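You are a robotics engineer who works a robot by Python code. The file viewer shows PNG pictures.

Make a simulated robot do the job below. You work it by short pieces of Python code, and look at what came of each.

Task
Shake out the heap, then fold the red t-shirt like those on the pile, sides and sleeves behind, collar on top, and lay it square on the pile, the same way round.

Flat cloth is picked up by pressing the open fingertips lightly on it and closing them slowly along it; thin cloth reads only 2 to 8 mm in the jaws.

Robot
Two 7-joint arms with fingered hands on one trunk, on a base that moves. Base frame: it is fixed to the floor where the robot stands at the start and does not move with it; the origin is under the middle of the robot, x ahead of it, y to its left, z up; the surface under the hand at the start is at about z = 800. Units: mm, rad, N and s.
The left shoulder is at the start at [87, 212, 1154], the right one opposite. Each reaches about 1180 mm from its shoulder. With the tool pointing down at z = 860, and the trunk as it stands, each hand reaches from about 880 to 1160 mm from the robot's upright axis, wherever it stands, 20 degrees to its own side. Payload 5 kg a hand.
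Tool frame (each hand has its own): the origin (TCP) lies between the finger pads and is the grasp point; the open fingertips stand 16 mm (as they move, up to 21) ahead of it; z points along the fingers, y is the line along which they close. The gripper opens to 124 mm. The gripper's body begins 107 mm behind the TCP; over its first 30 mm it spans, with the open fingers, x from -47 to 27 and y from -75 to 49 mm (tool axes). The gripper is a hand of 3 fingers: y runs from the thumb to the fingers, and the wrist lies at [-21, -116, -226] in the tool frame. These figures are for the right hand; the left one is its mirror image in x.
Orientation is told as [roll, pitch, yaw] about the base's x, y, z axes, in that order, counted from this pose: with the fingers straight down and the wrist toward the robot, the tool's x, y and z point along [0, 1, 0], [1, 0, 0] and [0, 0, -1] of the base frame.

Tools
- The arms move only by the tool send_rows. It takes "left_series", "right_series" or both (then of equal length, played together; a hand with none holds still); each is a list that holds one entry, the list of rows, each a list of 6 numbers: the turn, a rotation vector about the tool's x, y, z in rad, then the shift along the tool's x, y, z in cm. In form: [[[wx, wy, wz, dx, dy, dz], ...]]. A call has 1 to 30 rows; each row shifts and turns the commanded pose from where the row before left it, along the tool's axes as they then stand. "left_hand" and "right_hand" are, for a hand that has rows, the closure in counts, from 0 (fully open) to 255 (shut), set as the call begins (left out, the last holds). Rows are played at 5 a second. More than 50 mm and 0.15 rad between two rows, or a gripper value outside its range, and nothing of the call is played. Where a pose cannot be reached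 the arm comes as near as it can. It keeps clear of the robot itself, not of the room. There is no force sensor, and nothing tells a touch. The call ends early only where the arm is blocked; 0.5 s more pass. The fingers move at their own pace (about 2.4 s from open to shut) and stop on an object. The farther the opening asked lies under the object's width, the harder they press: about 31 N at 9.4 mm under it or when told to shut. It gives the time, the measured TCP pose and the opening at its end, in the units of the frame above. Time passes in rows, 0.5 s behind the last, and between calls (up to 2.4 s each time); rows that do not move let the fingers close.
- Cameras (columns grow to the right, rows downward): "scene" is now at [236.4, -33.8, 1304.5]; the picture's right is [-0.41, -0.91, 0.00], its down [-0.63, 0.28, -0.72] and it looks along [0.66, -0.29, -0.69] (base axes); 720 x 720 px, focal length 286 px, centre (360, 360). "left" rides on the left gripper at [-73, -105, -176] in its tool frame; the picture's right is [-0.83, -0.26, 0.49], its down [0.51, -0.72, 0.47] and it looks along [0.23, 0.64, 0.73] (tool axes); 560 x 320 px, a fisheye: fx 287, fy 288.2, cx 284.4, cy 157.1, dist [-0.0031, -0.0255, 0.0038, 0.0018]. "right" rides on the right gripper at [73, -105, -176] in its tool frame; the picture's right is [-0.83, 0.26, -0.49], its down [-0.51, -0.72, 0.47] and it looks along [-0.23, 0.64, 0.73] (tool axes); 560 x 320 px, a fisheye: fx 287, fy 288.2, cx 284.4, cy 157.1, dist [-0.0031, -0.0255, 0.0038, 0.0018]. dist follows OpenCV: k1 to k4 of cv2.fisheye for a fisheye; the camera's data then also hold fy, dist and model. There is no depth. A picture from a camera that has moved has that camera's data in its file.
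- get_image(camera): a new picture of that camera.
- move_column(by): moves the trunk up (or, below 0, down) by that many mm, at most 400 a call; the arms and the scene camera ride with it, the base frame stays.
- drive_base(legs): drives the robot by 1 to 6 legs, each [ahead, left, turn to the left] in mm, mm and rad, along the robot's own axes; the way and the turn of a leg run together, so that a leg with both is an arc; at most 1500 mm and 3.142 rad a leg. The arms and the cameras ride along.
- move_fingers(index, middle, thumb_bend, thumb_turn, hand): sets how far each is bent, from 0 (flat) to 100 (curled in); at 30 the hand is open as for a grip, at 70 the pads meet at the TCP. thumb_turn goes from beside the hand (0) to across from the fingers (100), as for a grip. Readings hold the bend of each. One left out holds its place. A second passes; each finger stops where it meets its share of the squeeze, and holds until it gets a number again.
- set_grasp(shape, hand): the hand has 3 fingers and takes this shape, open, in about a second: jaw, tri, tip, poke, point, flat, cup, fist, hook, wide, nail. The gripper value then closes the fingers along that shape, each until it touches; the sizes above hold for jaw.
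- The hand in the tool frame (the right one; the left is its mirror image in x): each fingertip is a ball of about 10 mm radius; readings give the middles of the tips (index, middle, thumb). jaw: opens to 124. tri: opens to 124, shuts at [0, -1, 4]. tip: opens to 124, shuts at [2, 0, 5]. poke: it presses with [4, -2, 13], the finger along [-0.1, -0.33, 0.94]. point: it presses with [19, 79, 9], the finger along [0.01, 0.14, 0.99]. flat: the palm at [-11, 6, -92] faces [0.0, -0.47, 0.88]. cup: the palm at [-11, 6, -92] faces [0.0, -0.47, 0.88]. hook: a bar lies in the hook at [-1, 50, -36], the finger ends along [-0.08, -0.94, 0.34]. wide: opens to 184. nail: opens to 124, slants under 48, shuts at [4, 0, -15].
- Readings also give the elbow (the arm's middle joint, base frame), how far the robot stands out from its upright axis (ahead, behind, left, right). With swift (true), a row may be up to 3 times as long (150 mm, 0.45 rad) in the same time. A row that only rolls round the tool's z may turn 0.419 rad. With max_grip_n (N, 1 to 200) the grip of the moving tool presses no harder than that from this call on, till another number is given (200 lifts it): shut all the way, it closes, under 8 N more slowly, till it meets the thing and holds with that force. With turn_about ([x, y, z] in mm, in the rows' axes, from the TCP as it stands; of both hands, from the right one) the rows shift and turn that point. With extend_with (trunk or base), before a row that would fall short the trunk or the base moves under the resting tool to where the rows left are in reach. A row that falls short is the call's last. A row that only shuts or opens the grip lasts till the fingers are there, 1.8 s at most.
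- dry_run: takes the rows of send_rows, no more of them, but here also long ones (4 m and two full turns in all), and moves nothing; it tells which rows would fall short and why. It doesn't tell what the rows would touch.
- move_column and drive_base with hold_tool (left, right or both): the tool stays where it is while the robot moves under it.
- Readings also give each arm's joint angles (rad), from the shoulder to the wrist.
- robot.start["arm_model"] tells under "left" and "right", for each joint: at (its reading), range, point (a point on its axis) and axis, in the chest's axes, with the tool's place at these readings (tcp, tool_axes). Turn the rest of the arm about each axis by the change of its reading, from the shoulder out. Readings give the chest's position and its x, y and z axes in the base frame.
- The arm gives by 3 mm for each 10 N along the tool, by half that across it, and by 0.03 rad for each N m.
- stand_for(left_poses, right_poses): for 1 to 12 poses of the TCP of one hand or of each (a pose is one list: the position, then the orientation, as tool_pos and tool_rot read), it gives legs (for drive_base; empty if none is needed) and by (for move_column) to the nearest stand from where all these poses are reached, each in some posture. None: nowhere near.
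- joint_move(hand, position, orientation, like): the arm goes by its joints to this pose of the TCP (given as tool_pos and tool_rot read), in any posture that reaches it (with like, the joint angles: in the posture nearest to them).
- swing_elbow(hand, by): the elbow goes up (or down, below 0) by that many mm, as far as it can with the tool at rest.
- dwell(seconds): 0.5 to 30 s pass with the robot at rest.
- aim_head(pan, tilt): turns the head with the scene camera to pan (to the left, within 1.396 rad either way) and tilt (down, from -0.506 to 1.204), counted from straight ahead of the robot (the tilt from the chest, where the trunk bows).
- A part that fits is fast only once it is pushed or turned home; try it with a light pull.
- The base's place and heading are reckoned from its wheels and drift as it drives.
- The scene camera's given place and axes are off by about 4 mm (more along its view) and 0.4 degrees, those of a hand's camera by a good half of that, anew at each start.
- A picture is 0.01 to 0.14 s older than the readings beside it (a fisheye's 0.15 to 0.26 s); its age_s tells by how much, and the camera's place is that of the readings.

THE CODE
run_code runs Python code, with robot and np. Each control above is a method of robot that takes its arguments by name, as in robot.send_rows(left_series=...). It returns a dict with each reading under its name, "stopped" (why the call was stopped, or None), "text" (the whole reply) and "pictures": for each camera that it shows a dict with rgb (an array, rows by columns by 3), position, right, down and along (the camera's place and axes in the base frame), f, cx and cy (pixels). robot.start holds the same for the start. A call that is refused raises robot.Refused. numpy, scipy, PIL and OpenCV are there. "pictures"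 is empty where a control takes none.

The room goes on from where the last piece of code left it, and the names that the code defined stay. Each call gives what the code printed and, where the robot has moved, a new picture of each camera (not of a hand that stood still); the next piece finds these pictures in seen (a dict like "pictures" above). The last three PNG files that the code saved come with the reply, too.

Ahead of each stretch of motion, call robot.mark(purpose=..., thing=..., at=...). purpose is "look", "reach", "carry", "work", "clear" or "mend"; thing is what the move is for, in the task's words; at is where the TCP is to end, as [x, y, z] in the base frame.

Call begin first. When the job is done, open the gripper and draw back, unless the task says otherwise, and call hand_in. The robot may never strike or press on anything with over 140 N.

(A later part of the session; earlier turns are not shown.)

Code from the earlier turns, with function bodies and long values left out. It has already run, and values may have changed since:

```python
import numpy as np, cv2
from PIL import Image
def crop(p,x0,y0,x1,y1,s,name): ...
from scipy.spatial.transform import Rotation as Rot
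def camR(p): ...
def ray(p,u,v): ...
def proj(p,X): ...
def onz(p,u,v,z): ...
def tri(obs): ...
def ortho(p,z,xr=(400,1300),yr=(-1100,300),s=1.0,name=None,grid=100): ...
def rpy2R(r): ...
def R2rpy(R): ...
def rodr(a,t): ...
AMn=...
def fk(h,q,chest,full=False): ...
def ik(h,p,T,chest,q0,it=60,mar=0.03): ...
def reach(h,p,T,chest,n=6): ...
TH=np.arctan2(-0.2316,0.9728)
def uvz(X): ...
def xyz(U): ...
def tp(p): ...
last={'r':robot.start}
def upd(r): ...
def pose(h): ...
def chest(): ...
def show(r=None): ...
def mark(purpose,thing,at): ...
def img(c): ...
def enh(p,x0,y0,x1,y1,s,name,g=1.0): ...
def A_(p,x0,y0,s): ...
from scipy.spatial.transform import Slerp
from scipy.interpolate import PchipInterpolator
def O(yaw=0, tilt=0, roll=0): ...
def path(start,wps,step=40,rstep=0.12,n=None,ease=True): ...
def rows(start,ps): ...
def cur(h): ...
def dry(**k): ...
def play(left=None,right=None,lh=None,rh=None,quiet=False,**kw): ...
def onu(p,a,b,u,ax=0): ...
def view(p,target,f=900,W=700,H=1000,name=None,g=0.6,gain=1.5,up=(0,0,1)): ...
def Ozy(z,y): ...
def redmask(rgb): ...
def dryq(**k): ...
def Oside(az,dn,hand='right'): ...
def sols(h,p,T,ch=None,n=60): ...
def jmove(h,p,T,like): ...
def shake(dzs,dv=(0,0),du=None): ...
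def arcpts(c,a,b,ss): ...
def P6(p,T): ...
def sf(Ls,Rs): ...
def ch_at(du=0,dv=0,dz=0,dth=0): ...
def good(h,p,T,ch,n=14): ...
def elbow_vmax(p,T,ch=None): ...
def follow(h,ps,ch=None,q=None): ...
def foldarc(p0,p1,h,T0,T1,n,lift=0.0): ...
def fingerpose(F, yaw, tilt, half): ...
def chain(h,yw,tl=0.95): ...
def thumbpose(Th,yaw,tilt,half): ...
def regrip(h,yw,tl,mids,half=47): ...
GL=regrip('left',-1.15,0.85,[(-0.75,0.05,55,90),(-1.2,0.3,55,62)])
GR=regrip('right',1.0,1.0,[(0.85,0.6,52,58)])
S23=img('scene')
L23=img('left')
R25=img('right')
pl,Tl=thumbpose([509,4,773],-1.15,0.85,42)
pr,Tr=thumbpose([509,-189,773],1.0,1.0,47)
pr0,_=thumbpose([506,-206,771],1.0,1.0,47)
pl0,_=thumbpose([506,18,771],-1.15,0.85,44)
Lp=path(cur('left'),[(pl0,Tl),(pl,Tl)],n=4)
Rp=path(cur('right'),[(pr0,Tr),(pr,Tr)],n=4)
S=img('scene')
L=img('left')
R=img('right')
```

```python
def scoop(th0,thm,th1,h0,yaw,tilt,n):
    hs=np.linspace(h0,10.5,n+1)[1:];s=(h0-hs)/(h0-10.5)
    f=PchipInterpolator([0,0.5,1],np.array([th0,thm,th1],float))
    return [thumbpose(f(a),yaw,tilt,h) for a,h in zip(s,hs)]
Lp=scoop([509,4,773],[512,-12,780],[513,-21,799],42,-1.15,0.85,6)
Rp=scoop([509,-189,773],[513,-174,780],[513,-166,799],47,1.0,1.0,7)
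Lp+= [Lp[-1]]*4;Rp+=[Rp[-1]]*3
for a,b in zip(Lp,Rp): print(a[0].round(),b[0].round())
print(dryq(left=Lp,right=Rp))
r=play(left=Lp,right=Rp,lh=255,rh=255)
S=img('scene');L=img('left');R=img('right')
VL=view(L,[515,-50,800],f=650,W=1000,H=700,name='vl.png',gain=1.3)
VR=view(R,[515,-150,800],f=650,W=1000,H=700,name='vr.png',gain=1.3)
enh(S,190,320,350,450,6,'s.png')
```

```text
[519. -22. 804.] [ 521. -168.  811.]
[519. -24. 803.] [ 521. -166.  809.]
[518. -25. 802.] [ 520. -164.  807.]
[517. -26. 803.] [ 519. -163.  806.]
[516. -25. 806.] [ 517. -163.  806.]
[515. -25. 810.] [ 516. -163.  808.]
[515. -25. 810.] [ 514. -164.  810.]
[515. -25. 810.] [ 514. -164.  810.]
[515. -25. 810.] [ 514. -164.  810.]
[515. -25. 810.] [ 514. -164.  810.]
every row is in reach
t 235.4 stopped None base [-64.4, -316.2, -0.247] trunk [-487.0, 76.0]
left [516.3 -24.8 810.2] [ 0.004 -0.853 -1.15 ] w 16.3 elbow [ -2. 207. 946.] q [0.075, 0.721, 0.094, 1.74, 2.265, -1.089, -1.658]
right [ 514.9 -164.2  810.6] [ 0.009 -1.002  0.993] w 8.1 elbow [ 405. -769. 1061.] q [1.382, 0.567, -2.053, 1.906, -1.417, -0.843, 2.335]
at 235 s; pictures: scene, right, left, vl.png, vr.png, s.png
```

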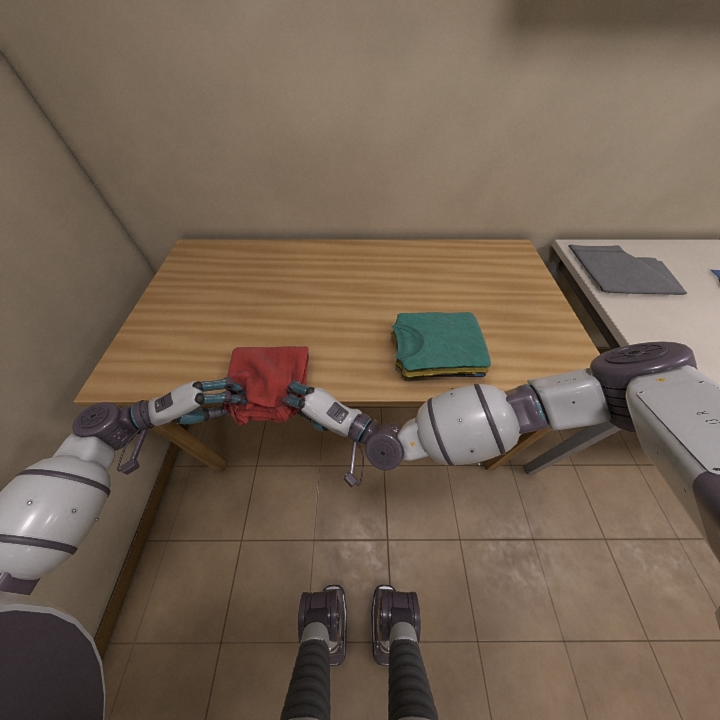

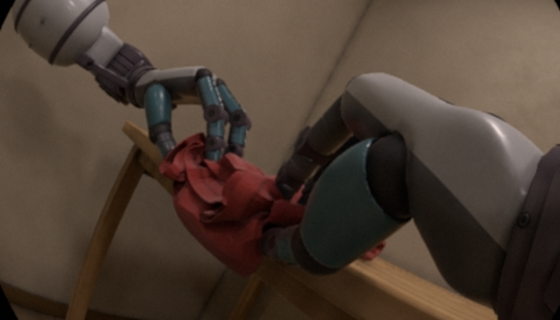

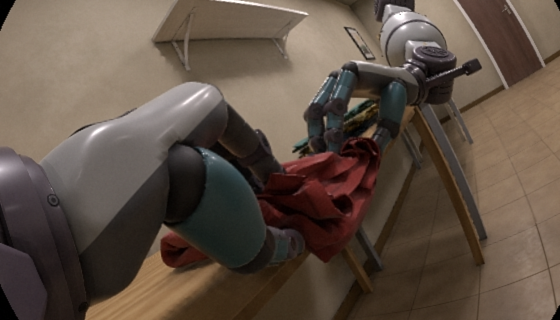

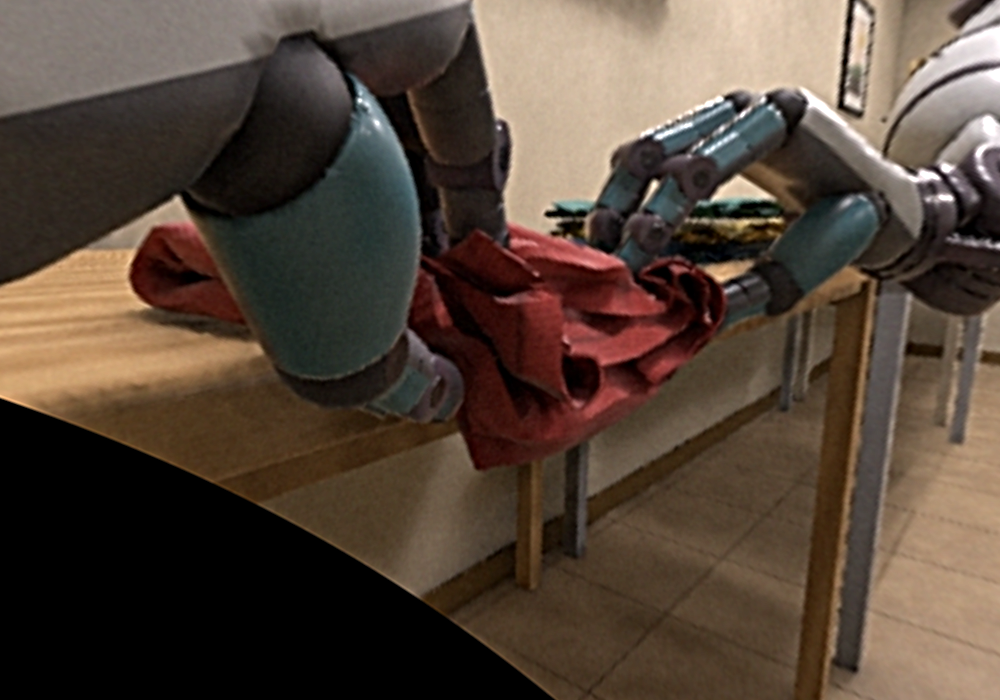

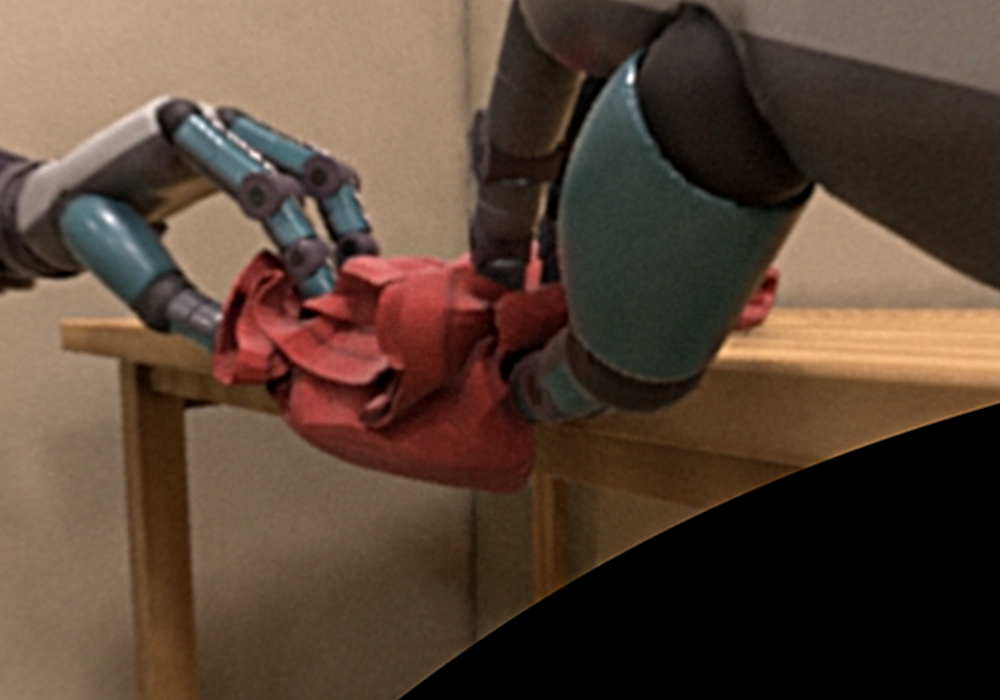

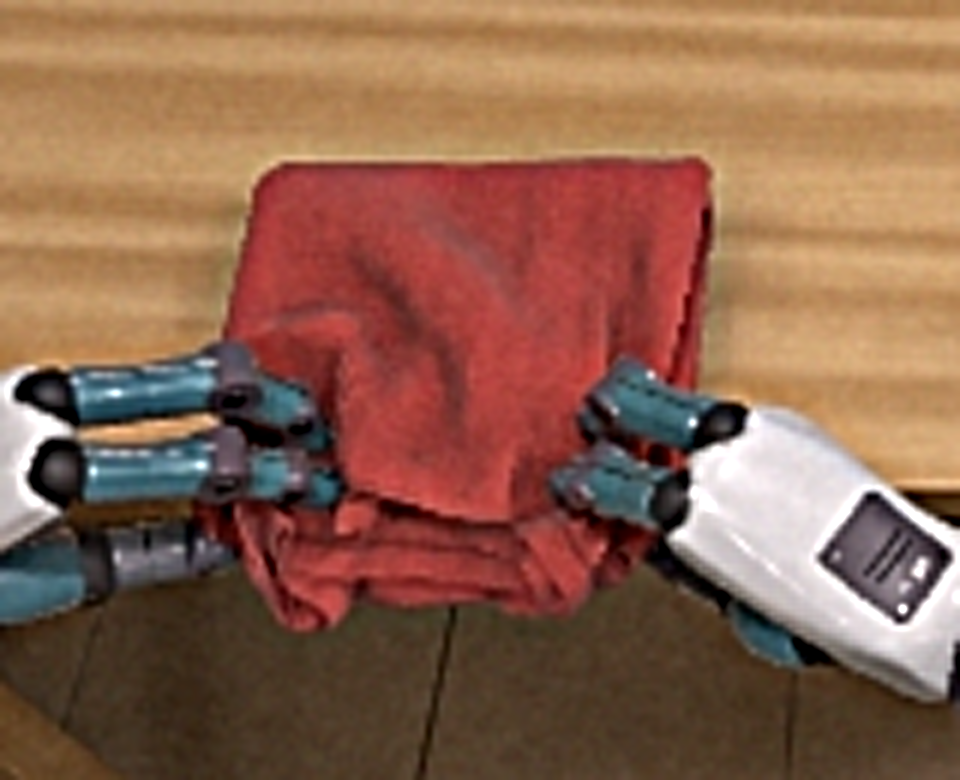

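```python
def pair(c,phi,tau,rho,dl=0.0,w=140):
    c=np.array(c,float);wv=np.array([-np.sin(phi),np.cos(phi),0])
    return (c+wv*w/2,O(phi+dl,tau,-rho)),(c-wv*w/2,O(phi-dl,tau,rho))
def segd(a0,a1,b0,b1):
    t=np.linspace(0,1,9)[:,None];A=a0+(a1-a0)*t;B=b0+(b1-b0)*t
    return np.linalg.norm(A[:,None]-B[None],axis=2).min()
def sim2(Lp,Rp,ch,ql,qr):
    out=[]
    for (pl,Tl),(pr,Tr) in zip(Lp,Rp):
        ql,el,PL=ik('left',pl,Tl,ch,ql,mar=0.0);qr,er,PR=ik('right',pr,Tr,ch,qr,mar=0.0)
        ml=np.minimum(ql-AMn['left']['rg'][:,0],AMn['left']['rg'][:,1]-ql).min();mr=np.minimum(qr-AMn['right']['rg'][:,0],AMn['right']['rg'][:,1]-qr).min()
        cl=min(segd(PL[3],PL[5],PR[3],PR[5]),segd(PL[3],PL[5],PR[0],PR[3]),segd(PL[0],PL[3],PR[3],PR[5]))
        cam=np.linalg.norm(pl+Tl@[-73,-105,-176]-pr-Tr@[73,-105,-176])
        out.append(dict(e=max(el,er),ml=ml,mr=mr,cl=cl,cam=cam,ql=ql,qr=qr,El=PL[3],Er=PR[3],Wl=PL[5],Wr=PR[5]))
    return out
print(pair([0,0,0],0,0,0.7)[0][1][:,2])
ql0=np.array(last['r']['left_joint angles']);qr0=np.array(last['r']['right_joint angles'])
for c,tau,rho,dl in [((640,-130,1080),0.0,0.7,0),((640,-130,1080),0.2,0.7,-0.3),((700,-200,1100),0.0,0.7,0),((700,-300,1100),0.0,0.7,0),((620,-95,1060),0.1,0.75,-0.2)]:
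    a,b=pair(c,0,tau,rho,dl)
    Lp=path(cur('left'),[a],n=14);Rp=path(cur('right'),[b],n=14)
    o=sim2(Lp,Rp,chest(),ql0,qr0)
    print(c,tau,rho,dl,'e',max(x['e'] for x in o).round(3),'ml',min(x['ml'] for x in o).round(2),'mr',min(x['mr'] for x in o).round(2))
    for x in o[1::4]: print('   ',x['ql'].round(2),x['El'].round(),x['qr'].round(2),x['Er'].round())
```

```text
[ 0.         -0.64421769 -0.76484219]
(640, -130, 1080) 0.0 0.7 0 e 0.001 ml 0.37 mr 0.29
    [ 0.06  0.78  0.09  1.83  2.24 -0.94 -1.44] [ -2. 230. 968.] [ 1.42  0.6  -2.    2.   -1.19 -0.81  2.27] [ 407. -782. 1077.]
    [ 0.07  1.07  0.01  2.02  2.15 -0.54 -0.84] [  35.  308. 1068.] [ 1.58  0.63 -1.93  2.16 -0.57 -0.84  2.17] [ 431. -796. 1142.]
    [ 0.62  1.45 -0.55  2.13  1.69 -0.3   0.28] [ 119.  361. 1234.] [ 1.84  0.63 -1.86  2.22  0.11 -0.88  2.19] [ 459. -795. 1245.]
    [ 0.88  1.34 -0.53  2.13  1.43 -0.75  0.91] [ 159.  350. 1204.] [ 2.05  0.62 -1.83  2.16  0.66 -0.85  2.19] [ 465. -790. 1333.]
(640, -130, 1080) 0.2 0.7 -0.3 e 0.0 ml 0.48 mr 0.34
    [ 0.08  0.78  0.08  1.81  2.25 -0.98 -1.47] [  5. 230. 966.] [ 1.43  0.6  -2.02  1.99 -1.23 -0.78  2.3 ] [ 410. -783. 1083.]
    [ 0.14  1.    0.01  1.95  2.2  -0.72 -0.99] [  45.  292. 1039.] [ 1.62  0.65 -1.97  2.12 -0.72 -0.7   2.24] [ 433. -802. 1159.]
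    [ 0.42  1.28 -0.25  2.03  2.1  -0.53 -0.37] [ 112.  345. 1157.] [ 1.93  0.66 -1.99  2.17 -0.15 -0.61  2.27] [ 456. -805. 1277.]
    [ 0.81  1.31 -0.47  2.02  1.86 -0.68  0.21] [ 159.  345. 1184.] [ 2.22  0.62 -2.09  2.12  0.3  -0.45  2.31] [ 455. -792. 1391.]
(700, -200, 1100) 0.0 0.7 0 e 0.001 ml 0.41 mr 0.33
    [ 0.08  0.78  0.07  1.83  2.23 -0.92 -1.43] [  6. 229. 966.] [ 1.43  0.62 -2.    2.   -1.2  -0.8   2.29] [ 406. -789. 1084.]
    [ 0.22  1.08 -0.14  2.02  2.08 -0.48 -0.74] [  70.  308. 1066.] [ 1.63  0.69 -1.94  2.15 -0.59 -0.77  2.23] [ 423. -819. 1165.]
    [ 0.86  1.27 -0.68  2.1   1.39 -0.47  0.57] [ 171.  338. 1170.] [ 1.96  0.72 -1.95  2.17  0.12 -0.71  2.23] [ 438. -830. 1293.]
    [ 1.13  1.1  -0.67  2.05  1.27 -0.94  1.02] [ 253.  303. 1146.] [ 2.28  0.69 -2.07  2.06  0.77 -0.57  2.15] [ 430. -817. 1413.]
(700, -300, 1100) 0.0 0.7 0 e 0.0 ml 0.36 mr 0.22
    [ 0.08  0.78  0.05  1.85  2.22 -0.9  -1.42] [  6. 227. 963.] [ 1.43  0.64 -2.01  2.   -1.22 -0.8   2.32] [ 402. -798. 1088.]
    [ 0.31  1.09 -0.28  2.06  1.96 -0.39 -0.61] [  91.  309. 1068.] [ 1.65  0.78 -1.97  2.17 -0.65 -0.71  2.29] [ 399. -853. 1179.]
    [ 0.85  1.09 -0.61  2.16  1.09 -0.64  0.79] [ 206.  301. 1098.] [ 2.04  0.87 -2.06  2.2   0.07 -0.58  2.26] [ 389. -883. 1315.]
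    [ 1.13  0.86 -0.64  2.1   1.04 -1.12  1.17] [ 315.  235. 1080.] [ 2.49  0.8  -2.35  2.09  0.76 -0.36  2.15] [ 370. -863. 1461.]
(620, -95, 1060) 0.1 0.75 -0.2 e 0.0 ml 0.48 mr 0.34
    [ 0.06  0.79  0.09  1.81  2.26 -0.98 -1.47] [  1. 230. 968.] [ 1.42  0.59 -2.01  1.99 -1.22 -0.79  2.29] [ 409. -779. 1078.]
    [ 0.08  1.01  0.05  1.95  2.22 -0.7  -0.97] [  31.  295. 1046.] [ 1.59  0.62 -1.95  2.13 -0.67 -0.75  2.22] [ 436. -789. 1142.]
    [ 0.25  1.35 -0.15  2.03  2.19 -0.48 -0.38] [  93.  354. 1185.] [ 1.85  0.6  -1.94  2.18 -0.07 -0.72  2.26] [ 467. -784. 1246.]
    [ 0.65  1.41 -0.4   2.03  1.94 -0.62  0.25] [ 127.  358. 1221.] [ 2.09  0.57 -1.97  2.13  0.42 -0.62  2.29] [ 475. -772. 1345.]
at 235 s; pictures: none, as the robot has not moved
```

```python
b0=uvz(np.r_[last['r']['robot x, y, heading'][:2],0]);h0=last['r']['robot x, y, heading'][2]-TH
print(b0,h0)
def moved(P,bu,bv,hd):
    Rz=Rot.from_euler('z',hd-h0).as_matrix();return np.array([bu,bv,0])+Rz@(P[0]-b0),Rz@P[1]
a,b=pair((690,-170,1100),0,0.0,0.7,0)
Lp=path(cur('left'),[a],n=14);Rp=path(cur('right'),[b],n=14)
o=sim2(Lp,Rp,chest(),ql0,qr0);qlh,qrh=o[-1]['ql'],o[-1]['qr']
res=[]
for bu in (0,120):
  for bv in (-1300,-1150,-1000,-850):
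    for hd in (0.4,0.7,1.0):
        ch=ch_at(bu-b0[0],bv-b0[1],0,hd-h0)
        A=moved(a,bu,bv,hd);B=moved(b,bu,bv,hd)
        t=pair((682,-660,1045),np.pi/2,0,0.7);m=pair((682,-550,990),np.pi/2,-0.45,0.7);f=pair((682,-490,880),np.pi/2,-0.9,0.7)
        Lp=path(A,[t[0]],n=8)+path(t[0],[m[0],f[0]],n=8);Rp=path(B,[t[1]],n=8)+path(t[1],[m[1],f[1]],n=8)
        o=sim2(Lp,Rp,ch,qlh,qrh)
        print(bu,bv,hd,'hang',((A[0]+B[0])/2).round(),'e %.3f ml %.2f mr %.2f cl %d'%(max(x['e'] for x in o),min(x['ml'] for x in o),min(x['mr'] for x in o),min(x['cl'] for x in o)),o[-1]['ql'].round(1),o[-1]['El'].round(),o[-1]['qr'].round(1),o[-1]['Er'].round())
```

```text
[  10.5837143  -322.51788321    0.        ] -0.013275348973407486
0 -1300 0.4 hang [ 561. -887. 1100.] e 1.271 ml 0.44 mr 0.00 cl 293 [ 1.1  0.8 -0.5  1.   1.3 -1.2  1.5] [  79. -680. 1068.] [ 2.  -0.3 -2.5  0.4  0.1  1.5  3. ] [  444. -1119.  1227.]
0 -1300 0.7 hang [ 414. -740. 1100.] e 1.120 ml 0.46 mr 0.00 cl 330 [ 1.4  0.4 -0.6  0.7  1.1 -1.2  1.3] [ 117. -728. 1091.] [ 1.8 -0.2 -2.6  0.  -0.1  1.7  3. ] [  487. -1063.  1281.]
0 -1300 1.0 hang [ 230. -643. 1100.] e 0.898 ml 0.20 mr 0.00 cl 283 [ 1.5  0.  -0.8  0.4  1.1 -1.2  1.3] [ 172. -801. 1199.] [ 1.9  0.2 -2.6  0.4 -0.1  1.5  3. ] [ 472. -987. 1184.]
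0 -1150 0.4 hang [ 561. -737. 1100.] e 0.916 ml 0.24 mr 0.00 cl 253 [ 0.9  0.8 -0.4  1.5  1.1 -1.2  1.9] [  25. -549. 1019.] [ 2.  -0.3 -2.5  0.4 -0.1  1.6  3. ] [ 441. -970. 1208.]
0 -1150 0.7 hang [ 414. -590. 1100.] e 0.728 ml 0.30 mr 0.00 cl 278 [ 1.1  0.4 -0.6  1.3  1.  -1.3  1.7] [  47. -607. 1000.] [ 1.9 -0.  -2.6  0.4 -0.1  1.6  3. ] [ 469. -914. 1189.]
0 -1150 1.0 hang [ 230. -493. 1100.] e 0.531 ml 0.37 mr 0.00 cl 297 [ 1.3  0.  -0.7  1.   0.9 -1.3  1.6] [  67. -657. 1033.] [ 1.9  0.3 -2.6  0.4 -0.2  1.6  2.9] [ 503. -865. 1172.]
0 -1000 0.4 hang [ 561. -587. 1100.] e 0.628 ml 0.00 mr 0.00 cl 262 [ 1.   0.9 -0.8  1.8  1.  -1.1  2.3] [  12. -375. 1054.] [ 1.8 -0.3 -2.6  0.1 -0.2  1.8  2.9] [ 504. -874. 1275.]
0 -1000 0.7 hang [ 414. -440. 1100.] e 0.384 ml 0.07 mr 0.00 cl 279 [ 1.   0.3 -0.6  1.6  0.8 -1.4  2. ] [  32. -510.  943.] [ 1.9  0.1 -2.6  0.4 -0.2  1.6  2.9] [ 501. -798. 1173.]
0 -1000 1.0 hang [ 230. -343. 1100.] e 0.191 ml 0.19 mr 0.15 cl 289 [ 1.1  0.  -0.7  1.4  0.7 -1.4  1.8] [  40. -561.  959.] [ 1.8  0.4 -2.2  0.4  2.5 -1.6 -0.2] [ 534. -744. 1170.]
0 -850 0.4 hang [ 561. -437. 1100.] e 0.289 ml 0.00 mr 0.00 cl 271 [ 0.6 -0.2  0.1  2.   0.2 -1.7  1.6] [ 126. -641.  846.] [ 1.8 -0.2 -2.6  0.1 -0.3  1.7  2.8] [ 542. -779. 1269.]
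0 -850 0.7 hang [ 414. -290. 1100.] e 0.073 ml 0.00 mr 0.00 cl 266 [ 0.7 -0.1 -0.3  1.8  0.3 -1.7  1.8] [  92. -596.  862.] [ 1.9  0.2 -2.6  0.4 -0.3  1.6  2.8] [ 537. -694. 1160.]
0 -850 1.0 hang [ 230. -193. 1100.] e 0.001 ml 0.01 mr 0.02 cl 245 [ 0.9 -0.  -0.8  1.6  0.6 -1.5  2. ] [  39. -480.  912.] [ 1.9  0.7 -2.3  0.7  2.5 -1.5 -0.2] [ 648. -737. 1259.]
120 -1300 0.4 hang [ 681. -887. 1100.] e 1.103 ml 0.31 mr 0.00 cl 325 [ 0.9  1.1 -0.5  1.3  1.5 -1.1  1.6] [  62. -648. 1101.] [ 2.  -0.3 -2.5  0.4  0.1  1.4  3. ] [  563. -1119.  1219.]
120 -1300 0.7 hang [ 534. -740. 1100.] e 0.951 ml 0.41 mr 0.00 cl 367 [ 1.2  0.6 -0.6  1.1  1.2 -1.3  1.5] [  96. -702. 1048.] [ 1.8 -0.3 -2.6  0.1  0.1  1.7  3. ] [  576. -1038.  1286.]
120 -1300 1.0 hang [ 350. -643. 1100.] e 0.630 ml 0.43 mr 0.00 cl 360 [ 1.4  0.2 -0.7  0.7  1.1 -1.3  1.3] [ 135. -749. 1079.] [ 2.   0.1 -2.6  0.5 -0.1  1.4  3. ] [ 571. -969. 1203.]
120 -1150 0.4 hang [ 681. -737. 1100.] e 0.689 ml 0.13 mr 0.00 cl 320 [ 0.7  1.1 -0.4  1.7  1.3 -1.   1.9] [  14. -510. 1087.] [ 1.9 -0.3 -2.5  0.4 -0.1  1.5  3. ] [ 558. -971. 1195.]
120 -1150 0.7 hang [ 534. -590. 1100.] e 0.492 ml 0.23 mr 0.00 cl 347 [ 1.   0.6 -0.5  1.5  1.1 -1.3  1.8] [  40. -586.  992.] [ 1.9 -0.1 -2.5  0.4 -0.1  1.5  3. ] [ 556. -892. 1182.]
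120 -1150 1.0 hang [ 350. -493. 1100.] e 0.276 ml 0.30 mr 0.00 cl 355 [ 1.2  0.3 -0.7  1.3  1.  -1.4  1.6] [  65. -640.  987.] [ 1.9  0.2 -2.6  0.5 -0.2  1.5  3. ] [ 596. -842. 1177.]
120 -1000 0.4 hang [ 681. -587. 1100.] e 0.317 ml 0.00 mr 0.00 cl 309 [ 1.5  1.3 -1.6  2.   1.1 -0.7  2.6] [  56. -311. 1226.] [ 1.9 -0.3 -2.5  0.4 -0.2  1.6  3. ] [ 554. -823. 1178.]
120 -1000 0.7 hang [ 534. -440. 1100.] e 0.111 ml 0.01 mr 0.00 cl 337 [ 0.7  0.1 -0.1  1.9  0.6 -1.7  1.7] [ 121. -645.  857.] [ 1.9 -0.  -2.6  0.4 -0.2  1.6  3. ] [ 590. -774. 1163.]
120 -1000 1.0 hang [ 350. -343. 1100.] e 0.024 ml 0.06 mr 0.00 cl 312 [ 1.   0.2 -0.7  1.7  0.8 -1.5  1.9] [  47. -551.  925.] [ 1.9  0.4 -2.6  0.7 -0.3  1.4  3. ] [ 698. -768. 1271.]
120 -850 0.4 hang [ 681. -437. 1100.] e 0.204 ml 0.00 mr 0.00 cl 318 [ 1.2  1.1 -1.3  2.2  0.8 -1.   2.9] [  97. -181. 1144.] [ 1.9 -0.2 -2.6  0.4 -0.3  1.6  2.9] [ 629. -738. 1228.]
120 -850 0.7 hang [ 534. -290. 1100.] e 0.103 ml 0.00 mr 0.00 cl 266 [ 1.4  0.8 -1.5  2.1  0.9 -1.   2.8] [  71. -214. 1115.] [ 2.   0.2 -2.6  0.9 -0.4  1.3  3. ] [ 717. -748. 1317.]
120 -850 1.0 hang [ 350. -193. 1100.] e 0.001 ml 0.00 mr 0.08 cl 209 [ 0.6 -0.2 -0.4  1.9  0.2 -1.8  1.6] [ 136. -659.  850.] [ 2.1  0.8 -2.4  1.2  2.5 -1.3 -0. ] [ 786. -783. 1316.]
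at 235 s; pictures: none, as the robot has not moved
```

```python
def pair2(c,phi,tl,tr,rl,rr,dl=0.0,dr=0.0,w=140):
    c=np.array(c,float);wv=np.array([-np.sin(phi),np.cos(phi),0])
    return (c+wv*w/2,O(phi+dl,tl,-rl)),(c-wv*w/2,O(phi+dr,tr,rr))
import time;t0=time.time()
for tau,rl,rr in [(-0.7,0.6,0.5),(-0.5,0.6,0.4)]:
  print('tau',tau)
  for bu in (100,200):
    for bv in (-1100,-1000,-900):
      for hd in (0.8,1.05,1.3):
        ch=ch_at(bu-b0[0],bv-b0[1],0,hd-h0)
        A=moved(a,bu,bv,hd);B=moved(b,bu,bv,hd)
        t=pair2((682,-660,1045),np.pi/2,0,0,rl,rr);m=pair2((682,-550,990),np.pi/2,tau/2,tau/2,rl,rr);f=pair2((682,-490,880),np.pi/2,tau,tau,rl,rr)
        Lp=path(A,[t[0]],n=8)+path(t[0],[m[0],f[0]],n=6);Rp=path(B,[t[1]],n=8)+path(t[1],[m[1],f[1]],n=6)
        o=sim2(Lp,Rp,ch,qlh,qrh)
        print(bu,bv,hd,'e %.3f ml %.2f mr %.2f cl %d cam %d'%(max(x['e'] for x in o),min(x['ml'] for x in o),min(x['mr'] for x in o),min(x['cl'] for x in o),min(x['cam'] for x in o)),o[7]['ql'].round(1),o[-1]['ql'].round(1),o[-1]['El'].round(),o[7]['qr'].round(1),o[-1]['qr'].round(1),o[-1]['Er'].round())
print(time.time()-t0)
```

```text
[ 695. -810. 1295.]
100 -1000 0.8 e 0.001 ml 0.02 mr 0.00 cl 339 cam 199 [ 1.6  0.3 -1.4  2.2  0.4 -2.   2.5] [ 1.3  0.6 -1.2  1.8  0.9 -1.2  2.2] [  30. -395. 1071.] [ 2.4  0.9 -2.4  1.6 -0.4  0.7  2.5] [ 1.9  0.1 -2.6  0.6 -0.3  1.3  2.8] [ 649. -794. 1271.]
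100 -1000 1.05 e 0.001 ml 0.02 mr 0.03 cl 314 cam 199 [ 1.3  0.  -1.3  2.1  0.1 -2.   2.1] [ 1.1  0.2 -0.8  1.6  0.7 -1.5  1.8] [  52. -538.  951.] [ 2.4  1.4 -2.2  1.8  2.3 -0.8 -0.3] [ 2.   0.6 -2.3  0.9  2.5 -1.2 -0.2] [ 727. -823. 1297.]
100 -1000 1.3 e 0.001 ml 0.12 mr 0.00 cl 284 cam 199 [ 1.3 -0.2 -1.4  2.   0.1 -1.9  2. ] [ 1.1 -0.1 -1.   1.5  0.7 -1.5  1.7] [  57. -582.  965.] [ 2.9  1.9 -2.4  1.9  1.9 -1.2 -0.1] [ 2.2  0.9 -2.5  1.2  2.5 -1.1 -0.2] [ 752. -806. 1340.]
100 -900 0.8 e 0.001 ml 0.01 mr 0.08 cl 273 cam 199 [ 1.9  0.1 -1.7  2.2  0.7 -2.   2.9] [ 1.6  0.6 -1.6  1.9  0.9 -1.1  2.6] [  75. -269. 1148.] [ 2.2  1.2 -2.   1.8  2.3 -0.9 -0.4] [ 2.   0.5 -2.2  1.   2.3 -1.2 -0.1] [ 733. -829. 1290.]
100 -900 1.05 e 0.001 ml 0.01 mr 0.01 cl 247 cam 199 [ 1.7 -0.1 -1.6  2.1  0.5 -2.   2.7] [ 1.4  0.3 -1.4  1.8  0.9 -1.2  2.3] [  42. -344. 1062.] [ 2.7  1.7 -2.4  1.9  2.2 -1.  -0.3] [ 2.2  0.8 -2.5  1.3  2.5 -1.1 -0.2] [ 759. -801. 1352.]
100 -900 1.3 e 0.001 ml 0.00 mr 0.00 cl 214 cam 199 [ 1.4 -0.3 -1.5  2.   0.2 -2.   2.3] [ 1.1 -0.  -1.2  1.6  0.7 -1.4  2. ] [  41. -474.  966.] [ 2.8  2.1 -2.1  1.9  1.9 -1.4 -0.2] [ 2.3  1.1 -2.6  1.4  2.3 -1.1 -0.1] [ 786. -813. 1346.]
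200 -1100 0.8 e 0.001 ml 0.04 mr 0.00 cl 358 cam 199 [ 1.2  0.5 -1.   2.4  0.2 -2.   2.1] [ 1.   0.7 -0.7  1.8  0.9 -1.4  1.8] [  42. -548.  993.] [ 2.5  0.6 -2.6  1.7 -0.   0.5  2.4] [ 1.8 -0.1 -2.6  0.3 -0.3  1.4  2.9] [ 664. -824. 1223.]
200 -1100 1.05 e 0.001 ml 0.12 mr 0.00 cl 368 cam 199 [ 1.2  0.3 -1.1  2.2  0.2 -1.9  2. ] [ 1.1  0.4 -0.8  1.7  0.9 -1.4  1.7] [  59. -597.  974.] [ 2.3  1.2 -2.1  1.9  2.2 -0.6 -0.1] [ 1.9  0.4 -2.2  0.9  2.4 -1.2 -0. ] [ 776. -851. 1274.]
200 -1100 1.3 e 0.001 ml 0.19 mr 0.00 cl 339 cam 199 [ 1.3  0.1 -1.2  2.1  0.2 -1.8  1.9] [ 1.2  0.1 -0.9  1.5  0.8 -1.4  1.6] [  74. -640.  980.] [ 2.8  1.6 -2.5  2.   2.  -0.8  0.1] [ 2.1  0.7 -2.5  1.1  2.6 -1.1 -0. ] [ 805. -825. 1334.]
200 -1000 0.8 e 0.001 ml 0.00 mr 0.15 cl 315 cam 199 [ 1.7  0.4 -1.6  2.4  0.5 -2.   2.7] [ 1.5  0.9 -1.5  2.   1.  -1.   2.3] [  42. -360. 1154.] [ 2.2  1.1 -2.   1.9  2.2 -0.7 -0.1] [ 1.9  0.3 -2.1  1.   2.3 -1.2  0. ] [ 792. -852. 1282.]
200 -1000 1.05 e 0.001 ml 0.02 mr 0.00 cl 286 cam 199 [ 1.6  0.2 -1.5  2.3  0.4 -2.   2.5] [ 1.3  0.5 -1.2  1.9  0.9 -1.2  2.1] [  26. -437. 1055.] [ 2.5  1.4 -2.4  2.   2.1 -0.7 -0.1] [ 2.1  0.6 -2.4  1.2  2.4 -1.   0. ] [ 828. -828. 1336.]
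200 -1000 1.3 e 0.001 ml 0.03 mr 0.00 cl 253 cam 199 [ 1.2 -0.  -1.3  2.2  0.1 -2.   2. ] [ 1.1  0.1 -0.9  1.7  0.7 -1.5  1.7] [  65. -579.  941.] [ 2.8  2.  -2.4  2.1  1.8 -1.1  0.1] [ 2.2  0.9 -2.5  1.4  2.4 -1.   0. ] [ 854. -816. 1358.]
200 -900 0.8 e 0.071 ml 0.00 mr 0.04 cl 255 cam 199 [ 1.9  0.2 -1.7  2.4  0.7 -2.   3. ] [ 1.6  0.8 -1.7  2.1  0.8 -1.1  2.7] [  89. -252. 1174.] [ 2.3  1.3 -2.1  2.   2.2 -0.7 -0.2] [ 2.1  0.5 -2.2  1.3  2.3 -1.1  0.1] [ 835. -837. 1323.]
200 -900 1.05 e 0.006 ml 0.00 mr 0.00 cl 205 cam 199 [ 1.9 -0.  -1.7  2.3  0.7 -2.   3. ] [ 1.6  0.5 -1.7  2.   0.9 -1.1  2.5] [  65. -293. 1155.] [ 2.8  1.8 -2.5  2.1  2.  -1.  -0.1] [ 2.2  0.7 -2.5  1.5  2.4 -0.9  0. ] [ 856. -803. 1375.]
200 -900 1.3 e 0.011 ml 0.00 mr 0.00 cl 172 cam 199 [ 1.7 -0.2 -1.7  2.2  0.5 -2.   2.7] [ 1.5  0.3 -1.5  1.9  0.9 -1.2  2.3] [  35. -367. 1081.] [ 2.7  2.2 -2.1  2.2  1.8 -1.3 -0. ] [ 2.3  1.2 -2.6  1.7  2.2 -0.9  0.1] [ 886. -820. 1354.]
tau -0.5
100 -1100 0.8 e 0.035 ml 0.10 mr 0.00 cl 304 cam 180 [ 1.3  0.4 -1.1  2.1  0.2 -1.9  2.1] [ 1.1  0.5 -0.8  1.7  0.7 -1.4  1.9] [  37. -552.  990.] [ 2.4  0.7 -2.5  1.5 -0.2  0.6  2.4] [ 1.9  0.  -2.6  0.4 -0.2  1.2  2.7] [ 576. -841. 1194.]
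100 -1100 1.05 e 0.001 ml 0.18 mr 0.06 cl 364 cam 180 [ 1.3  0.1 -1.2  2.   0.2 -1.8  2. ] [ 1.2  0.2 -0.9  1.5  0.6 -1.4  1.7] [  45. -598.  989.] [ 2.3  1.2 -2.1  1.7  2.2 -0.7 -0.3] [ 1.9  0.5 -2.1  0.8  2.4 -1.1 -0.3] [ 695. -876. 1268.]
100 -1100 1.3 e 0.001 ml 0.25 mr 0.00 cl 360 cam 180 [ 1.3 -0.1 -1.3  1.9  0.2 -1.7  1.9] [ 1.2 -0.  -1.   1.3  0.6 -1.3  1.6] [  54. -643. 1004.] [ 2.8  1.6 -2.5  1.8  2.  -0.9 -0.1] [ 2.1  0.8 -2.5  1.   2.6 -1.  -0.3] [ 727. -858. 1329.]
100 -1000 0.8 e 0.001 ml 0.02 mr 0.14 cl 341 cam 180 [ 1.6  0.3 -1.4  2.2  0.4 -2.   2.5] [ 1.4  0.6 -1.3  1.9  0.7 -1.3  2.3] [  40. -391. 1082.] [ 2.2  1.  -2.   1.7  2.2 -0.8 -0.3] [ 1.9  0.4 -2.1  0.9  2.3 -1.1 -0.2] [ 708. -880. 1273.]
100 -1000 1.05 e 0.001 ml 0.02 mr 0.00 cl 316 cam 180 [ 1.3  0.  -1.3  2.1  0.1 -2.   2.1] [ 1.1  0.2 -1.   1.7  0.5 -1.5  1.9] [  44. -527.  959.] [ 2.5  1.4 -2.3  1.8  2.2 -0.8 -0.3] [ 2.1  0.7 -2.3  1.2  2.4 -1.  -0.2] [ 747. -865. 1328.]
100 -1000 1.3 e 0.001 ml 0.12 mr 0.00 cl 284 cam 180 [ 1.3 -0.2 -1.4  2.   0.1 -1.9  2. ] [ 1.1 -0.  -1.1  1.5  0.5 -1.4  1.8] [  45. -573.  968.] [ 2.9  1.9 -2.3  1.9  1.8 -1.2 -0.1] [ 2.3  1.  -2.5  1.3  2.4 -0.9 -0.2] [ 770. -857. 1352.]
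100 -900 0.8 e 0.001 ml 0.01 mr 0.12 cl 275 cam 180 [ 1.9  0.1 -1.7  2.2  0.7 -2.   2.9] [ 1.6  0.6 -1.7  2.   0.7 -1.2  2.7] [ 101. -270. 1163.] [ 2.3  1.2 -2.1  1.8  2.2 -0.8 -0.4] [ 2.   0.6 -2.2  1.2  2.3 -1.  -0.2] [ 748. -873. 1315.]
100 -900 1.05 e 0.001 ml 0.01 mr 0.00 cl 248 cam 180 [ 1.7 -0.1 -1.6  2.1  0.5 -2.   2.7] [ 1.5  0.3 -1.5  1.8  0.7 -1.3  2.4] [  58. -338. 1081.] [ 2.8  1.7 -2.5  1.9  2.  -1.  -0.3] [ 2.2  0.8 -2.5  1.4  2.4 -0.8 -0.2] [ 770. -844. 1369.]
100 -900 1.3 e 0.001 ml 0.00 mr 0.00 cl 215 cam 180 [ 1.4 -0.3 -1.5  2.   0.2 -2.   2.3] [ 1.2 -0.  -1.3  1.7  0.5 -1.4  2.1] [  40. -460.  980.] [ 2.8  2.2 -2.1  2.   1.8 -1.4 -0.2] [ 2.4  1.3 -2.6  1.6  2.2 -0.9 -0.1] [ 794. -868. 1342.]
200 -1100 0.8 e 0.008 ml 0.04 mr 0.00 cl 381 cam 180 [ 1.2  0.5 -1.   2.4  0.2 -2.   2.1] [ 1.   0.7 -0.7  1.9  0.7 -1.3  1.9] [  34. -543. 1001.] [ 2.1  0.9 -1.9  1.8  2.1 -0.7 -0. ] [ 1.9  0.2 -2.   0.8  2.2 -1.1 -0.1] [ 754. -902. 1252.]
200 -1100 1.05 e 0.001 ml 0.12 mr 0.00 cl 368 cam 180 [ 1.2  0.3 -1.1  2.2  0.2 -1.9  2. ] [ 1.1  0.4 -0.9  1.7  0.7 -1.4  1.8] [  46. -592.  979.] [ 2.4  1.2 -2.3  1.9  2.1 -0.6 -0. ] [ 2.   0.5 -2.2  1.1  2.4 -0.9 -0.1] [ 804. -887. 1312.]
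200 -1100 1.3 e 0.001 ml 0.19 mr 0.00 cl 339 cam 180 [ 1.3  0.1 -1.2  2.1  0.2 -1.8  1.9] [ 1.2  0.2 -1.   1.6  0.7 -1.4  1.7] [  57. -638.  980.] [ 2.8  1.6 -2.5  2.   1.8 -0.8  0.1] [ 2.2  0.8 -2.4  1.3  2.4 -0.8 -0. ] [ 831. -868. 1350.]
200 -1000 0.8 e 0.001 ml 0.00 mr 0.00 cl 316 cam 180 [ 1.7  0.4 -1.6  2.4  0.5 -2.   2.7] [ 1.5  0.9 -1.5  2.1  0.7 -1.1  2.5] [  56. -357. 1158.] [ 2.2  1.1 -2.   1.9  2.1 -0.7 -0.1] [ 2.   0.4 -2.1  1.2  2.2 -1.  -0. ] [ 817. -894. 1300.]
200 -1000 1.05 e 0.001 ml 0.02 mr 0.00 cl 286 cam 180 [ 1.6  0.2 -1.5  2.3  0.4 -2.   2.5] [ 1.3  0.5 -1.3  1.9  0.7 -1.3  2.2] [  31. -430. 1066.] [ 2.7  1.4 -2.5  2.1  2.  -0.7 -0. ] [ 2.2  0.7 -2.4  1.4  2.3 -0.8 -0. ] [ 842. -862. 1360.]
200 -1000 1.3 e 0.001 ml 0.03 mr 0.00 cl 253 cam 180 [ 1.2 -0.  -1.3  2.2  0.1 -2.   2. ] [ 1.1  0.2 -1.   1.8  0.6 -1.5  1.8] [  51. -569.  947.] [ 2.8  2.  -2.4  2.2  1.7 -1.1  0.1] [ 2.3  1.  -2.5  1.6  2.2 -0.8  0.1] [ 870. -859. 1364.]
200 -900 0.8 e 0.071 ml 0.00 mr 0.00 cl 255 cam 180 [ 1.9  0.2 -1.7  2.4  0.7 -2.   3. ] [ 1.6  0.7 -1.8  2.2  0.6 -1.2  2.8] [ 118. -251. 1182.] [ 2.4  1.3 -2.3  2.1  2.1 -0.7 -0.2] [ 2.1  0.6 -2.3  1.5  2.2 -0.8  0. ] [ 844. -869. 1349.]
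200 -900 1.05 e 0.006 ml 0.00 mr 0.00 cl 205 cam 180 [ 1.9 -0.  -1.7  2.3  0.7 -2.   3. ] [ 1.7  0.5 -1.8  2.1  0.7 -1.2  2.6] [  90. -290. 1170.] [ 2.8  1.8 -2.5  2.2  1.8 -1.  -0. ] [ 2.3  0.8 -2.5  1.7  2.2 -0.7  0. ] [ 869. -847. 1381.]
200 -900 1.3 e 0.011 ml 0.00 mr 0.00 cl 172 cam 180 [ 1.7 -0.2 -1.7  2.2  0.5 -2.   2.7] [ 1.5  0.2 -1.6  1.9  0.7 -1.2  2.4] [  50. -359. 1099.] [ 2.8  2.2 -2.1  2.2  1.7 -1.3 -0. ] [ 2.4  1.3 -2.6  1.8  2.  -0.8  0.2] [ 894. -870. 1346.]
0.9965190887451172
at 235 s; pictures: none, as the robot has not moved
```

```python
def unmoved(P,bu,bv,hd):
    Rz=Rot.from_euler('z',-(hd-h0)).as_matrix();return b0+Rz@(P[0]-np.array([bu,bv,0])),Rz@P[1]
def liftpath(hangc,phi,rl,rr,n1=12,n2=12,w=142):
    l0,r0=cur('left'),cur('right')
    up=pair2((675,-95,1020),0,0,0,rl,rr,w=w);hang=pair2(hangc,phi,0,0,rl,rr,w=w)
    out=[]
    for k,s in enumerate((l0,r0)):
        sl=Slerp([0,1],Rot.from_matrix([s[1],up[k][1]]))
        wps=[(s[0]+[3,0,35],sl(0.1).as_matrix()),(s[0]+[30,0,100],sl(0.36).as_matrix()),(s[0]+[90,0,162],sl(0.68).as_matrix()),up[k],hang[k]]
        out.append(path(s,wps,step=35,rstep=0.12,n=n1+n2))
    return out,hang
for bu,bv,hd,tau,rl,rr in [(100,-1100,1.05,-0.6,0.6,0.45),(100,-1060,0.95,-0.6,0.6,0.45),(60,-1080,1.0,-0.6,0.6,0.4),(130,-1090,1.0,-0.7,0.6,0.45),(130,-1090,1.0,-0.7,0.5,0.5)]:
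    ch=ch_at(bu-b0[0],bv-b0[1],0,hd-h0)
    (LA,RA),hang=liftpath((700,-330,1100),0.45,rl,rr)
    o=sim2(LA,RA,chest(),ql0,qr0)
    A=moved(hang[0],bu,bv,hd);B=moved(hang[1],bu,bv,hd)
    t=pair2((682,-660,1045),np.pi/2,0,0,rl,rr);m=pair2((682,-550,990),np.pi/2,tau/2,tau/2,rl,rr);f=pair2((682,-490,880),np.pi/2,tau,tau,rl,rr)
    Lp=path(A,[t[0]],n=10)+path(t[0],[m[0],f[0]],n=10);Rp=path(B,[t[1]],n=10)+path(t[1],[m[1],f[1]],n=10)
    o2=sim2(Lp,Rp,ch,o[-1]['ql'],o[-1]['qr']);oo=o+o2
    dq=np.abs(np.diff([x['qr'] for x in oo],axis=0)).max();dql=np.abs(np.diff([x['ql'] for x in oo],axis=0)).max()
    print(bu,bv,hd,tau,'hang',((A[0]+B[0])/2).round(),'e %.3f ml %.2f mr %.2f cl %d cam %d dq %.2f %.2f'%(max(x['e'] for x in oo),min(x['ml'] for x in oo),min(x['mr'] for x in oo),min(x['cl'] for x in oo),min(x['cam'] for x in oo),dql,dq))
    for i in (5,11,17,23,28,33,43): x=oo[i];print('   ',i,x['ql'].round(2),x['El'].round(),x['qr'].round(2),x['Er'].round())
```

```text
100 -1100 1.05 -0.6 hang [ 442. -501. 1100.] e 0.001 ml 0.18 mr 0.30 cl 358 cam 189 dq 0.37 0.17
    5 [-0.03  1.03  0.1   2.03  2.17 -0.58 -0.96] [   8.  302. 1062.] [ 1.54  0.58 -1.93  2.19 -0.53 -0.94  2.  ] [ 437. -775. 1125.]
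    11 [ 0.72  1.36 -0.56  2.05  1.47 -0.51  0.51] [ 140.  352. 1198.] [ 1.84  0.49 -1.77  2.1   0.43 -1.06  1.96] [ 493. -735. 1246.]
    17 [ 0.95  1.18 -0.57  2.17  1.01 -0.99  1.27] [ 204.  323. 1148.] [ 2.    0.58 -1.75  1.92  1.01 -0.83  1.53] [ 477. -772. 1318.]
    23 [ 1.2   0.71 -0.77  2.3   0.55 -1.61  1.73] [ 365.  177. 1060.] [ 2.07  0.87 -1.75  1.83  1.67 -0.71  0.62] [ 388. -883. 1334.]
    28 [ 1.26  0.4  -0.98  2.2   0.32 -1.77  1.86] [ -18. -556. 1027.] [ 1.99  1.09 -1.7   1.79  1.89 -0.76  0.21] [  789. -1141.  1306.]
    33 [ 1.29  0.12 -1.14  2.    0.15 -1.83  1.96] [ 113. -601. 1018.] [ 1.91  1.23 -1.65  1.64  2.11 -0.88 -0.19] [  787. -1208.  1288.]
    43 [ 1.16  0.21 -0.83  1.47  0.69 -1.39  1.7 ] [  55. -608.  981.] [ 1.78  0.42 -1.79  0.56  2.11 -1.36 -0.22] [ 673. -857. 1219.]
100 -1060 0.95 -0.6 hang [ 500. -498. 1100.] e 0.001 ml 0.08 mr 0.30 cl 364 cam 189 dq 0.37 0.17
    5 [-0.03  1.03  0.1   2.03  2.17 -0.58 -0.96] [   8.  302. 1062.] [ 1.54  0.58 -1.93  2.19 -0.53 -0.94  2.  ] [ 437. -775. 1125.]
    11 [ 0.72  1.36 -0.56  2.05  1.47 -0.51  0.51] [ 140.  352. 1198.] [ 1.84  0.49 -1.77  2.1   0.43 -1.06  1.96] [ 493. -735. 1246.]
    17 [ 0.95  1.18 -0.57  2.17  1.01 -0.99  1.27] [ 204.  323. 1148.] [ 2.    0.58 -1.75  1.92  1.01 -0.83  1.53] [ 477. -772. 1318.]
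    23 [ 1.2   0.71 -0.77  2.3   0.55 -1.61  1.73] [ 365.  177. 1060.] [ 2.07  0.87 -1.75  1.83  1.67 -0.71  0.62] [ 388. -883. 1334.]
    28 [ 1.24  0.43 -0.97  2.24  0.3  -1.81  1.89] [  24. -506. 1025.] [ 1.98  1.05 -1.69  1.78  1.91 -0.77  0.19] [  782. -1151.  1305.]
    33 [ 1.26  0.16 -1.14  2.08  0.12 -1.93  2.02] [ 142. -559. 1010.] [ 1.9   1.16 -1.63  1.65  2.11 -0.9  -0.21] [  778. -1207.  1286.]
    43 [ 1.08  0.3  -0.79  1.63  0.65 -1.44  1.8 ] [  49. -563.  964.] [ 1.79  0.39 -1.8   0.65  2.09 -1.35 -0.19] [ 686. -862. 1223.]
60 -1080 1.0 -0.6 hang [ 431. -499. 1100.] e 0.001 ml 0.16 mr 0.29 cl 316 cam 180 dq 0.37 0.26
    5 [-0.03  1.03  0.1   2.03  2.17 -0.58 -0.96] [   8.  302. 1062.] [ 1.55  0.58 -1.93  2.19 -0.51 -0.96  1.97] [ 439. -772. 1125.]
    11 [ 0.72  1.36 -0.56  2.05  1.47 -0.51  0.51] [ 140.  352. 1198.] [ 1.84  0.48 -1.76  2.1   0.46 -1.1   1.92] [ 496. -728. 1245.]
    17 [ 0.95  1.18 -0.57  2.17  1.01 -0.99  1.27] [ 204.  323. 1148.] [ 1.99  0.56 -1.71  1.91  1.01 -0.9   1.5 ] [ 480. -766. 1312.]
    23 [ 1.2   0.71 -0.77  2.3   0.55 -1.61  1.73] [ 365.  177. 1060.] [ 2.05  0.87 -1.71  1.85  1.59 -0.76  0.66] [ 391. -881. 1329.]
    28 [ 1.26  0.38 -0.99  2.18  0.3  -1.78  1.87] [ -19. -532. 1028.] [ 1.97  1.07 -1.66  1.76  1.85 -0.8   0.19] [  746. -1146.  1302.]
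    33 [ 1.3   0.08 -1.15  1.94  0.13 -1.84  1.99] [ 117. -588. 1023.] [ 1.88  1.18 -1.6   1.56  2.09 -0.93 -0.26] [  743. -1202.  1284.]
    43 [ 1.16  0.18 -0.82  1.45  0.65 -1.39  1.74] [  50. -590.  981.] [ 1.76  0.3  -1.75  0.32  2.06 -1.44 -0.37] [ 604. -821. 1208.]
130 -1090 1.0 -0.7 hang [ 501. -509. 1100.] e 0.001 ml 0.12 mr 0.30 cl 362 cam 189 dq 0.37 0.18
    5 [-0.03  1.03  0.1   2.03  2.17 -0.58 -0.96] [   8.  302. 1062.] [ 1.54  0.58 -1.93  2.19 -0.53 -0.94  2.  ] [ 437. -775. 1125.]
    11 [ 0.72  1.36 -0.56  2.05  1.47 -0.51  0.51] [ 140.  352. 1198.] [ 1.84  0.49 -1.77  2.1   0.43 -1.06  1.96] [ 493. -735. 1246.]
    17 [ 0.95  1.18 -0.57  2.17  1.01 -0.99  1.27] [ 204.  323. 1148.] [ 2.    0.58 -1.75  1.92  1.01 -0.83  1.53] [ 477. -772. 1318.]
    23 [ 1.2   0.71 -0.77  2.3   0.55 -1.61  1.73] [ 365.  177. 1060.] [ 2.07  0.87 -1.75  1.83  1.67 -0.71  0.62] [ 388. -883. 1334.]
    28 [ 1.24  0.45 -0.96  2.25  0.32 -1.79  1.87] [  16. -539. 1026.] [ 1.99  1.05 -1.7   1.8   1.87 -0.75  0.25] [  816. -1149.  1307.]
    33 [ 1.26  0.2  -1.12  2.11  0.15 -1.89  1.98] [ 130. -580. 1009.] [ 1.91  1.18 -1.66  1.71  2.07 -0.85 -0.12] [  813. -1212.  1289.]
    43 [ 1.1   0.29 -0.75  1.56  0.78 -1.44  1.71] [  60. -593.  968.] [ 1.79  0.33 -1.82  0.54  2.09 -1.43 -0.15] [ 684. -840. 1218.]
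130 -1090 1.0 -0.7 hang [ 501. -509. 1100.] e 0.001 ml 0.04 mr 0.31 cl 352 cam 180 dq 0.50 0.20
    5 [-0.05  1.06  0.1   2.05  2.13 -0.54 -0.94] [   8.  308. 1072.] [ 1.54  0.59 -1.93  2.18 -0.55 -0.93  2.02] [ 436. -777. 1124.]
    11 [ 0.72  1.34 -0.52  2.08  1.32 -0.6   0.6 ] [ 143.  350. 1190.] [ 1.84  0.51 -1.78  2.1   0.4  -1.01  2.  ] [ 490. -741. 1246.]
    17 [ 0.97  1.13 -0.55  2.18  0.96 -1.14  1.23] [ 221.  310. 1132.] [ 2.02  0.59 -1.78  1.92  1.02 -0.76  1.56] [ 473. -778. 1325.]
    23 [ 1.24  0.66 -0.78  2.27  0.56 -1.73  1.67] [ 384.  158. 1063.] [ 2.09  0.88 -1.79  1.82  1.76 -0.66  0.57] [ 386. -884. 1340.]
    28 [ 1.28  0.41 -0.97  2.21  0.36 -1.88  1.82] [  39. -535. 1035.] [ 2.    1.05 -1.73  1.78  1.96 -0.73  0.2 ] [  816. -1150.  1309.]
    33 [ 1.29  0.17 -1.12  2.07  0.2  -1.97  1.94] [ 149. -578. 1022.] [ 1.92  1.18 -1.67  1.68  2.14 -0.85 -0.16] [  813. -1210.  1289.]
    43 [ 1.13  0.26 -0.74  1.5   0.78 -1.53  1.64] [  80. -591.  977.] [ 1.78  0.31 -1.84  0.49  2.15 -1.45 -0.16] [ 680. -836. 1215.]
at 235 s; pictures: none, as the robot has not moved
```

```python
def liftpath(hangc,phi,rl,rr,n=26,w=142,dv=(-5,-25,-55,-80),midL=None,du=(3,30,90,160)):
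    l0,r0=cur('left'),cur('right')
    up=pair2((515+du[3],-95+dv[3],1020),0,0,0,rl,rr,w=w);hang=pair2(hangc,phi,0,0,rl,rr,w=w)
    out=[]
    for k,s in enumerate((l0,r0)):
        if k==0 and midL is not None: sl=Slerp([0,0.5,1],Rot.from_matrix([s[1],midL,up[k][1]]))
        else: sl=Slerp([0,1],Rot.from_matrix([s[1],up[k][1]]))
        wps=[(s[0]+[du[0],dv[0],35],sl(0.1).as_matrix()),(s[0]+[du[1],dv[1],100],sl(0.36).as_matrix()),(s[0]+[du[2],dv[2],162],sl(0.68).as_matrix()),up[k],hang[k]]
        # common timing for both hands
        Ps=np.array([s[0]]+[x[0] for x in wps]);Rs=Rot.from_matrix([s[1]]+[x[1] for x in wps]);t=np.array([0,2.2,6.2,10.8,15.5,23.0])
        q=np.arange(1,n+1)/n;q=(q-0.175*np.sin(2*np.pi*q)/(2*np.pi))*t[-1];q=np.clip(q,0,t[-1])
        out.append(list(zip(PchipInterpolator(t,Ps)(q),Slerp(t,Rs)(q).as_matrix())))
    return out,hang
for midL in (None,O(-0.6,0.2,-0.35),O(-0.5,0.25,-0.3),O(-0.7,0.15,-0.3)):
    (LA,RA),hang=liftpath((715,-360,1100),0.45,0.6,0.45,midL=midL,du=(5,42,105,170))
    o=sim2(LA,RA,chest(),ql0,qr0)
    print('dq',np.abs(np.diff([x['ql'] for x in o],axis=0)).max().round(2),np.abs(np.diff([x['qr'] for x in o],axis=0)).max().round(2),'min|q6|',min(abs(x['ql'][5]) for x in o).round(2),[tuple(x['El'].round().astype(int).tolist()) for x in o[2:13]],'cam',min(x['cam'] for x in o).round())
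    print(dryq(left=LA,right=RA))
```

```text
dq 0.42 0.2 min|q6| 0.22 [(-11, 230, 970), (-12, 240, 981), (-8, 253, 995), (1, 268, 1013), (14, 286, 1035), (31, 305, 1063), (55, 326, 1102), (87, 344, 1149), (119, 352, 1188), (136, 351, 1191), (149, 345, 1177)] cam 192.0
every row is in reach
dq 0.23 0.2 min|q6| 0.53 [(-4, 246, 986), (2, 265, 1008), (16, 287, 1035), (36, 308, 1068), (63, 328, 1105), (88, 340, 1136), (105, 343, 1150), (121, 342, 1152), (138, 337, 1144), (155, 330, 1133), (170, 323, 1123)] cam 192.0
every row is in reach
dq 0.3 0.2 min|q6| 0.36 [(-11, 242, 983), (-8, 261, 1005), (3, 283, 1032), (22, 307, 1068), (51, 332, 1115), (82, 348, 1162), (102, 352, 1178), (115, 349, 1172), (128, 342, 1154), (145, 332, 1135), (161, 323, 1119)] cam 192.0
every row is in reach
dq 0.21 0.2 min|q6| 0.62 [(-1, 249, 989), (8, 270, 1013), (24, 292, 1042), (47, 313, 1075), (74, 329, 1109), (98, 338, 1132), (113, 339, 1140), (129, 336, 1138), (146, 331, 1131), (165, 324, 1122), (178, 317, 1115)] cam 192.0
every row is in reach
at 236 s; pictures: scene, right
```

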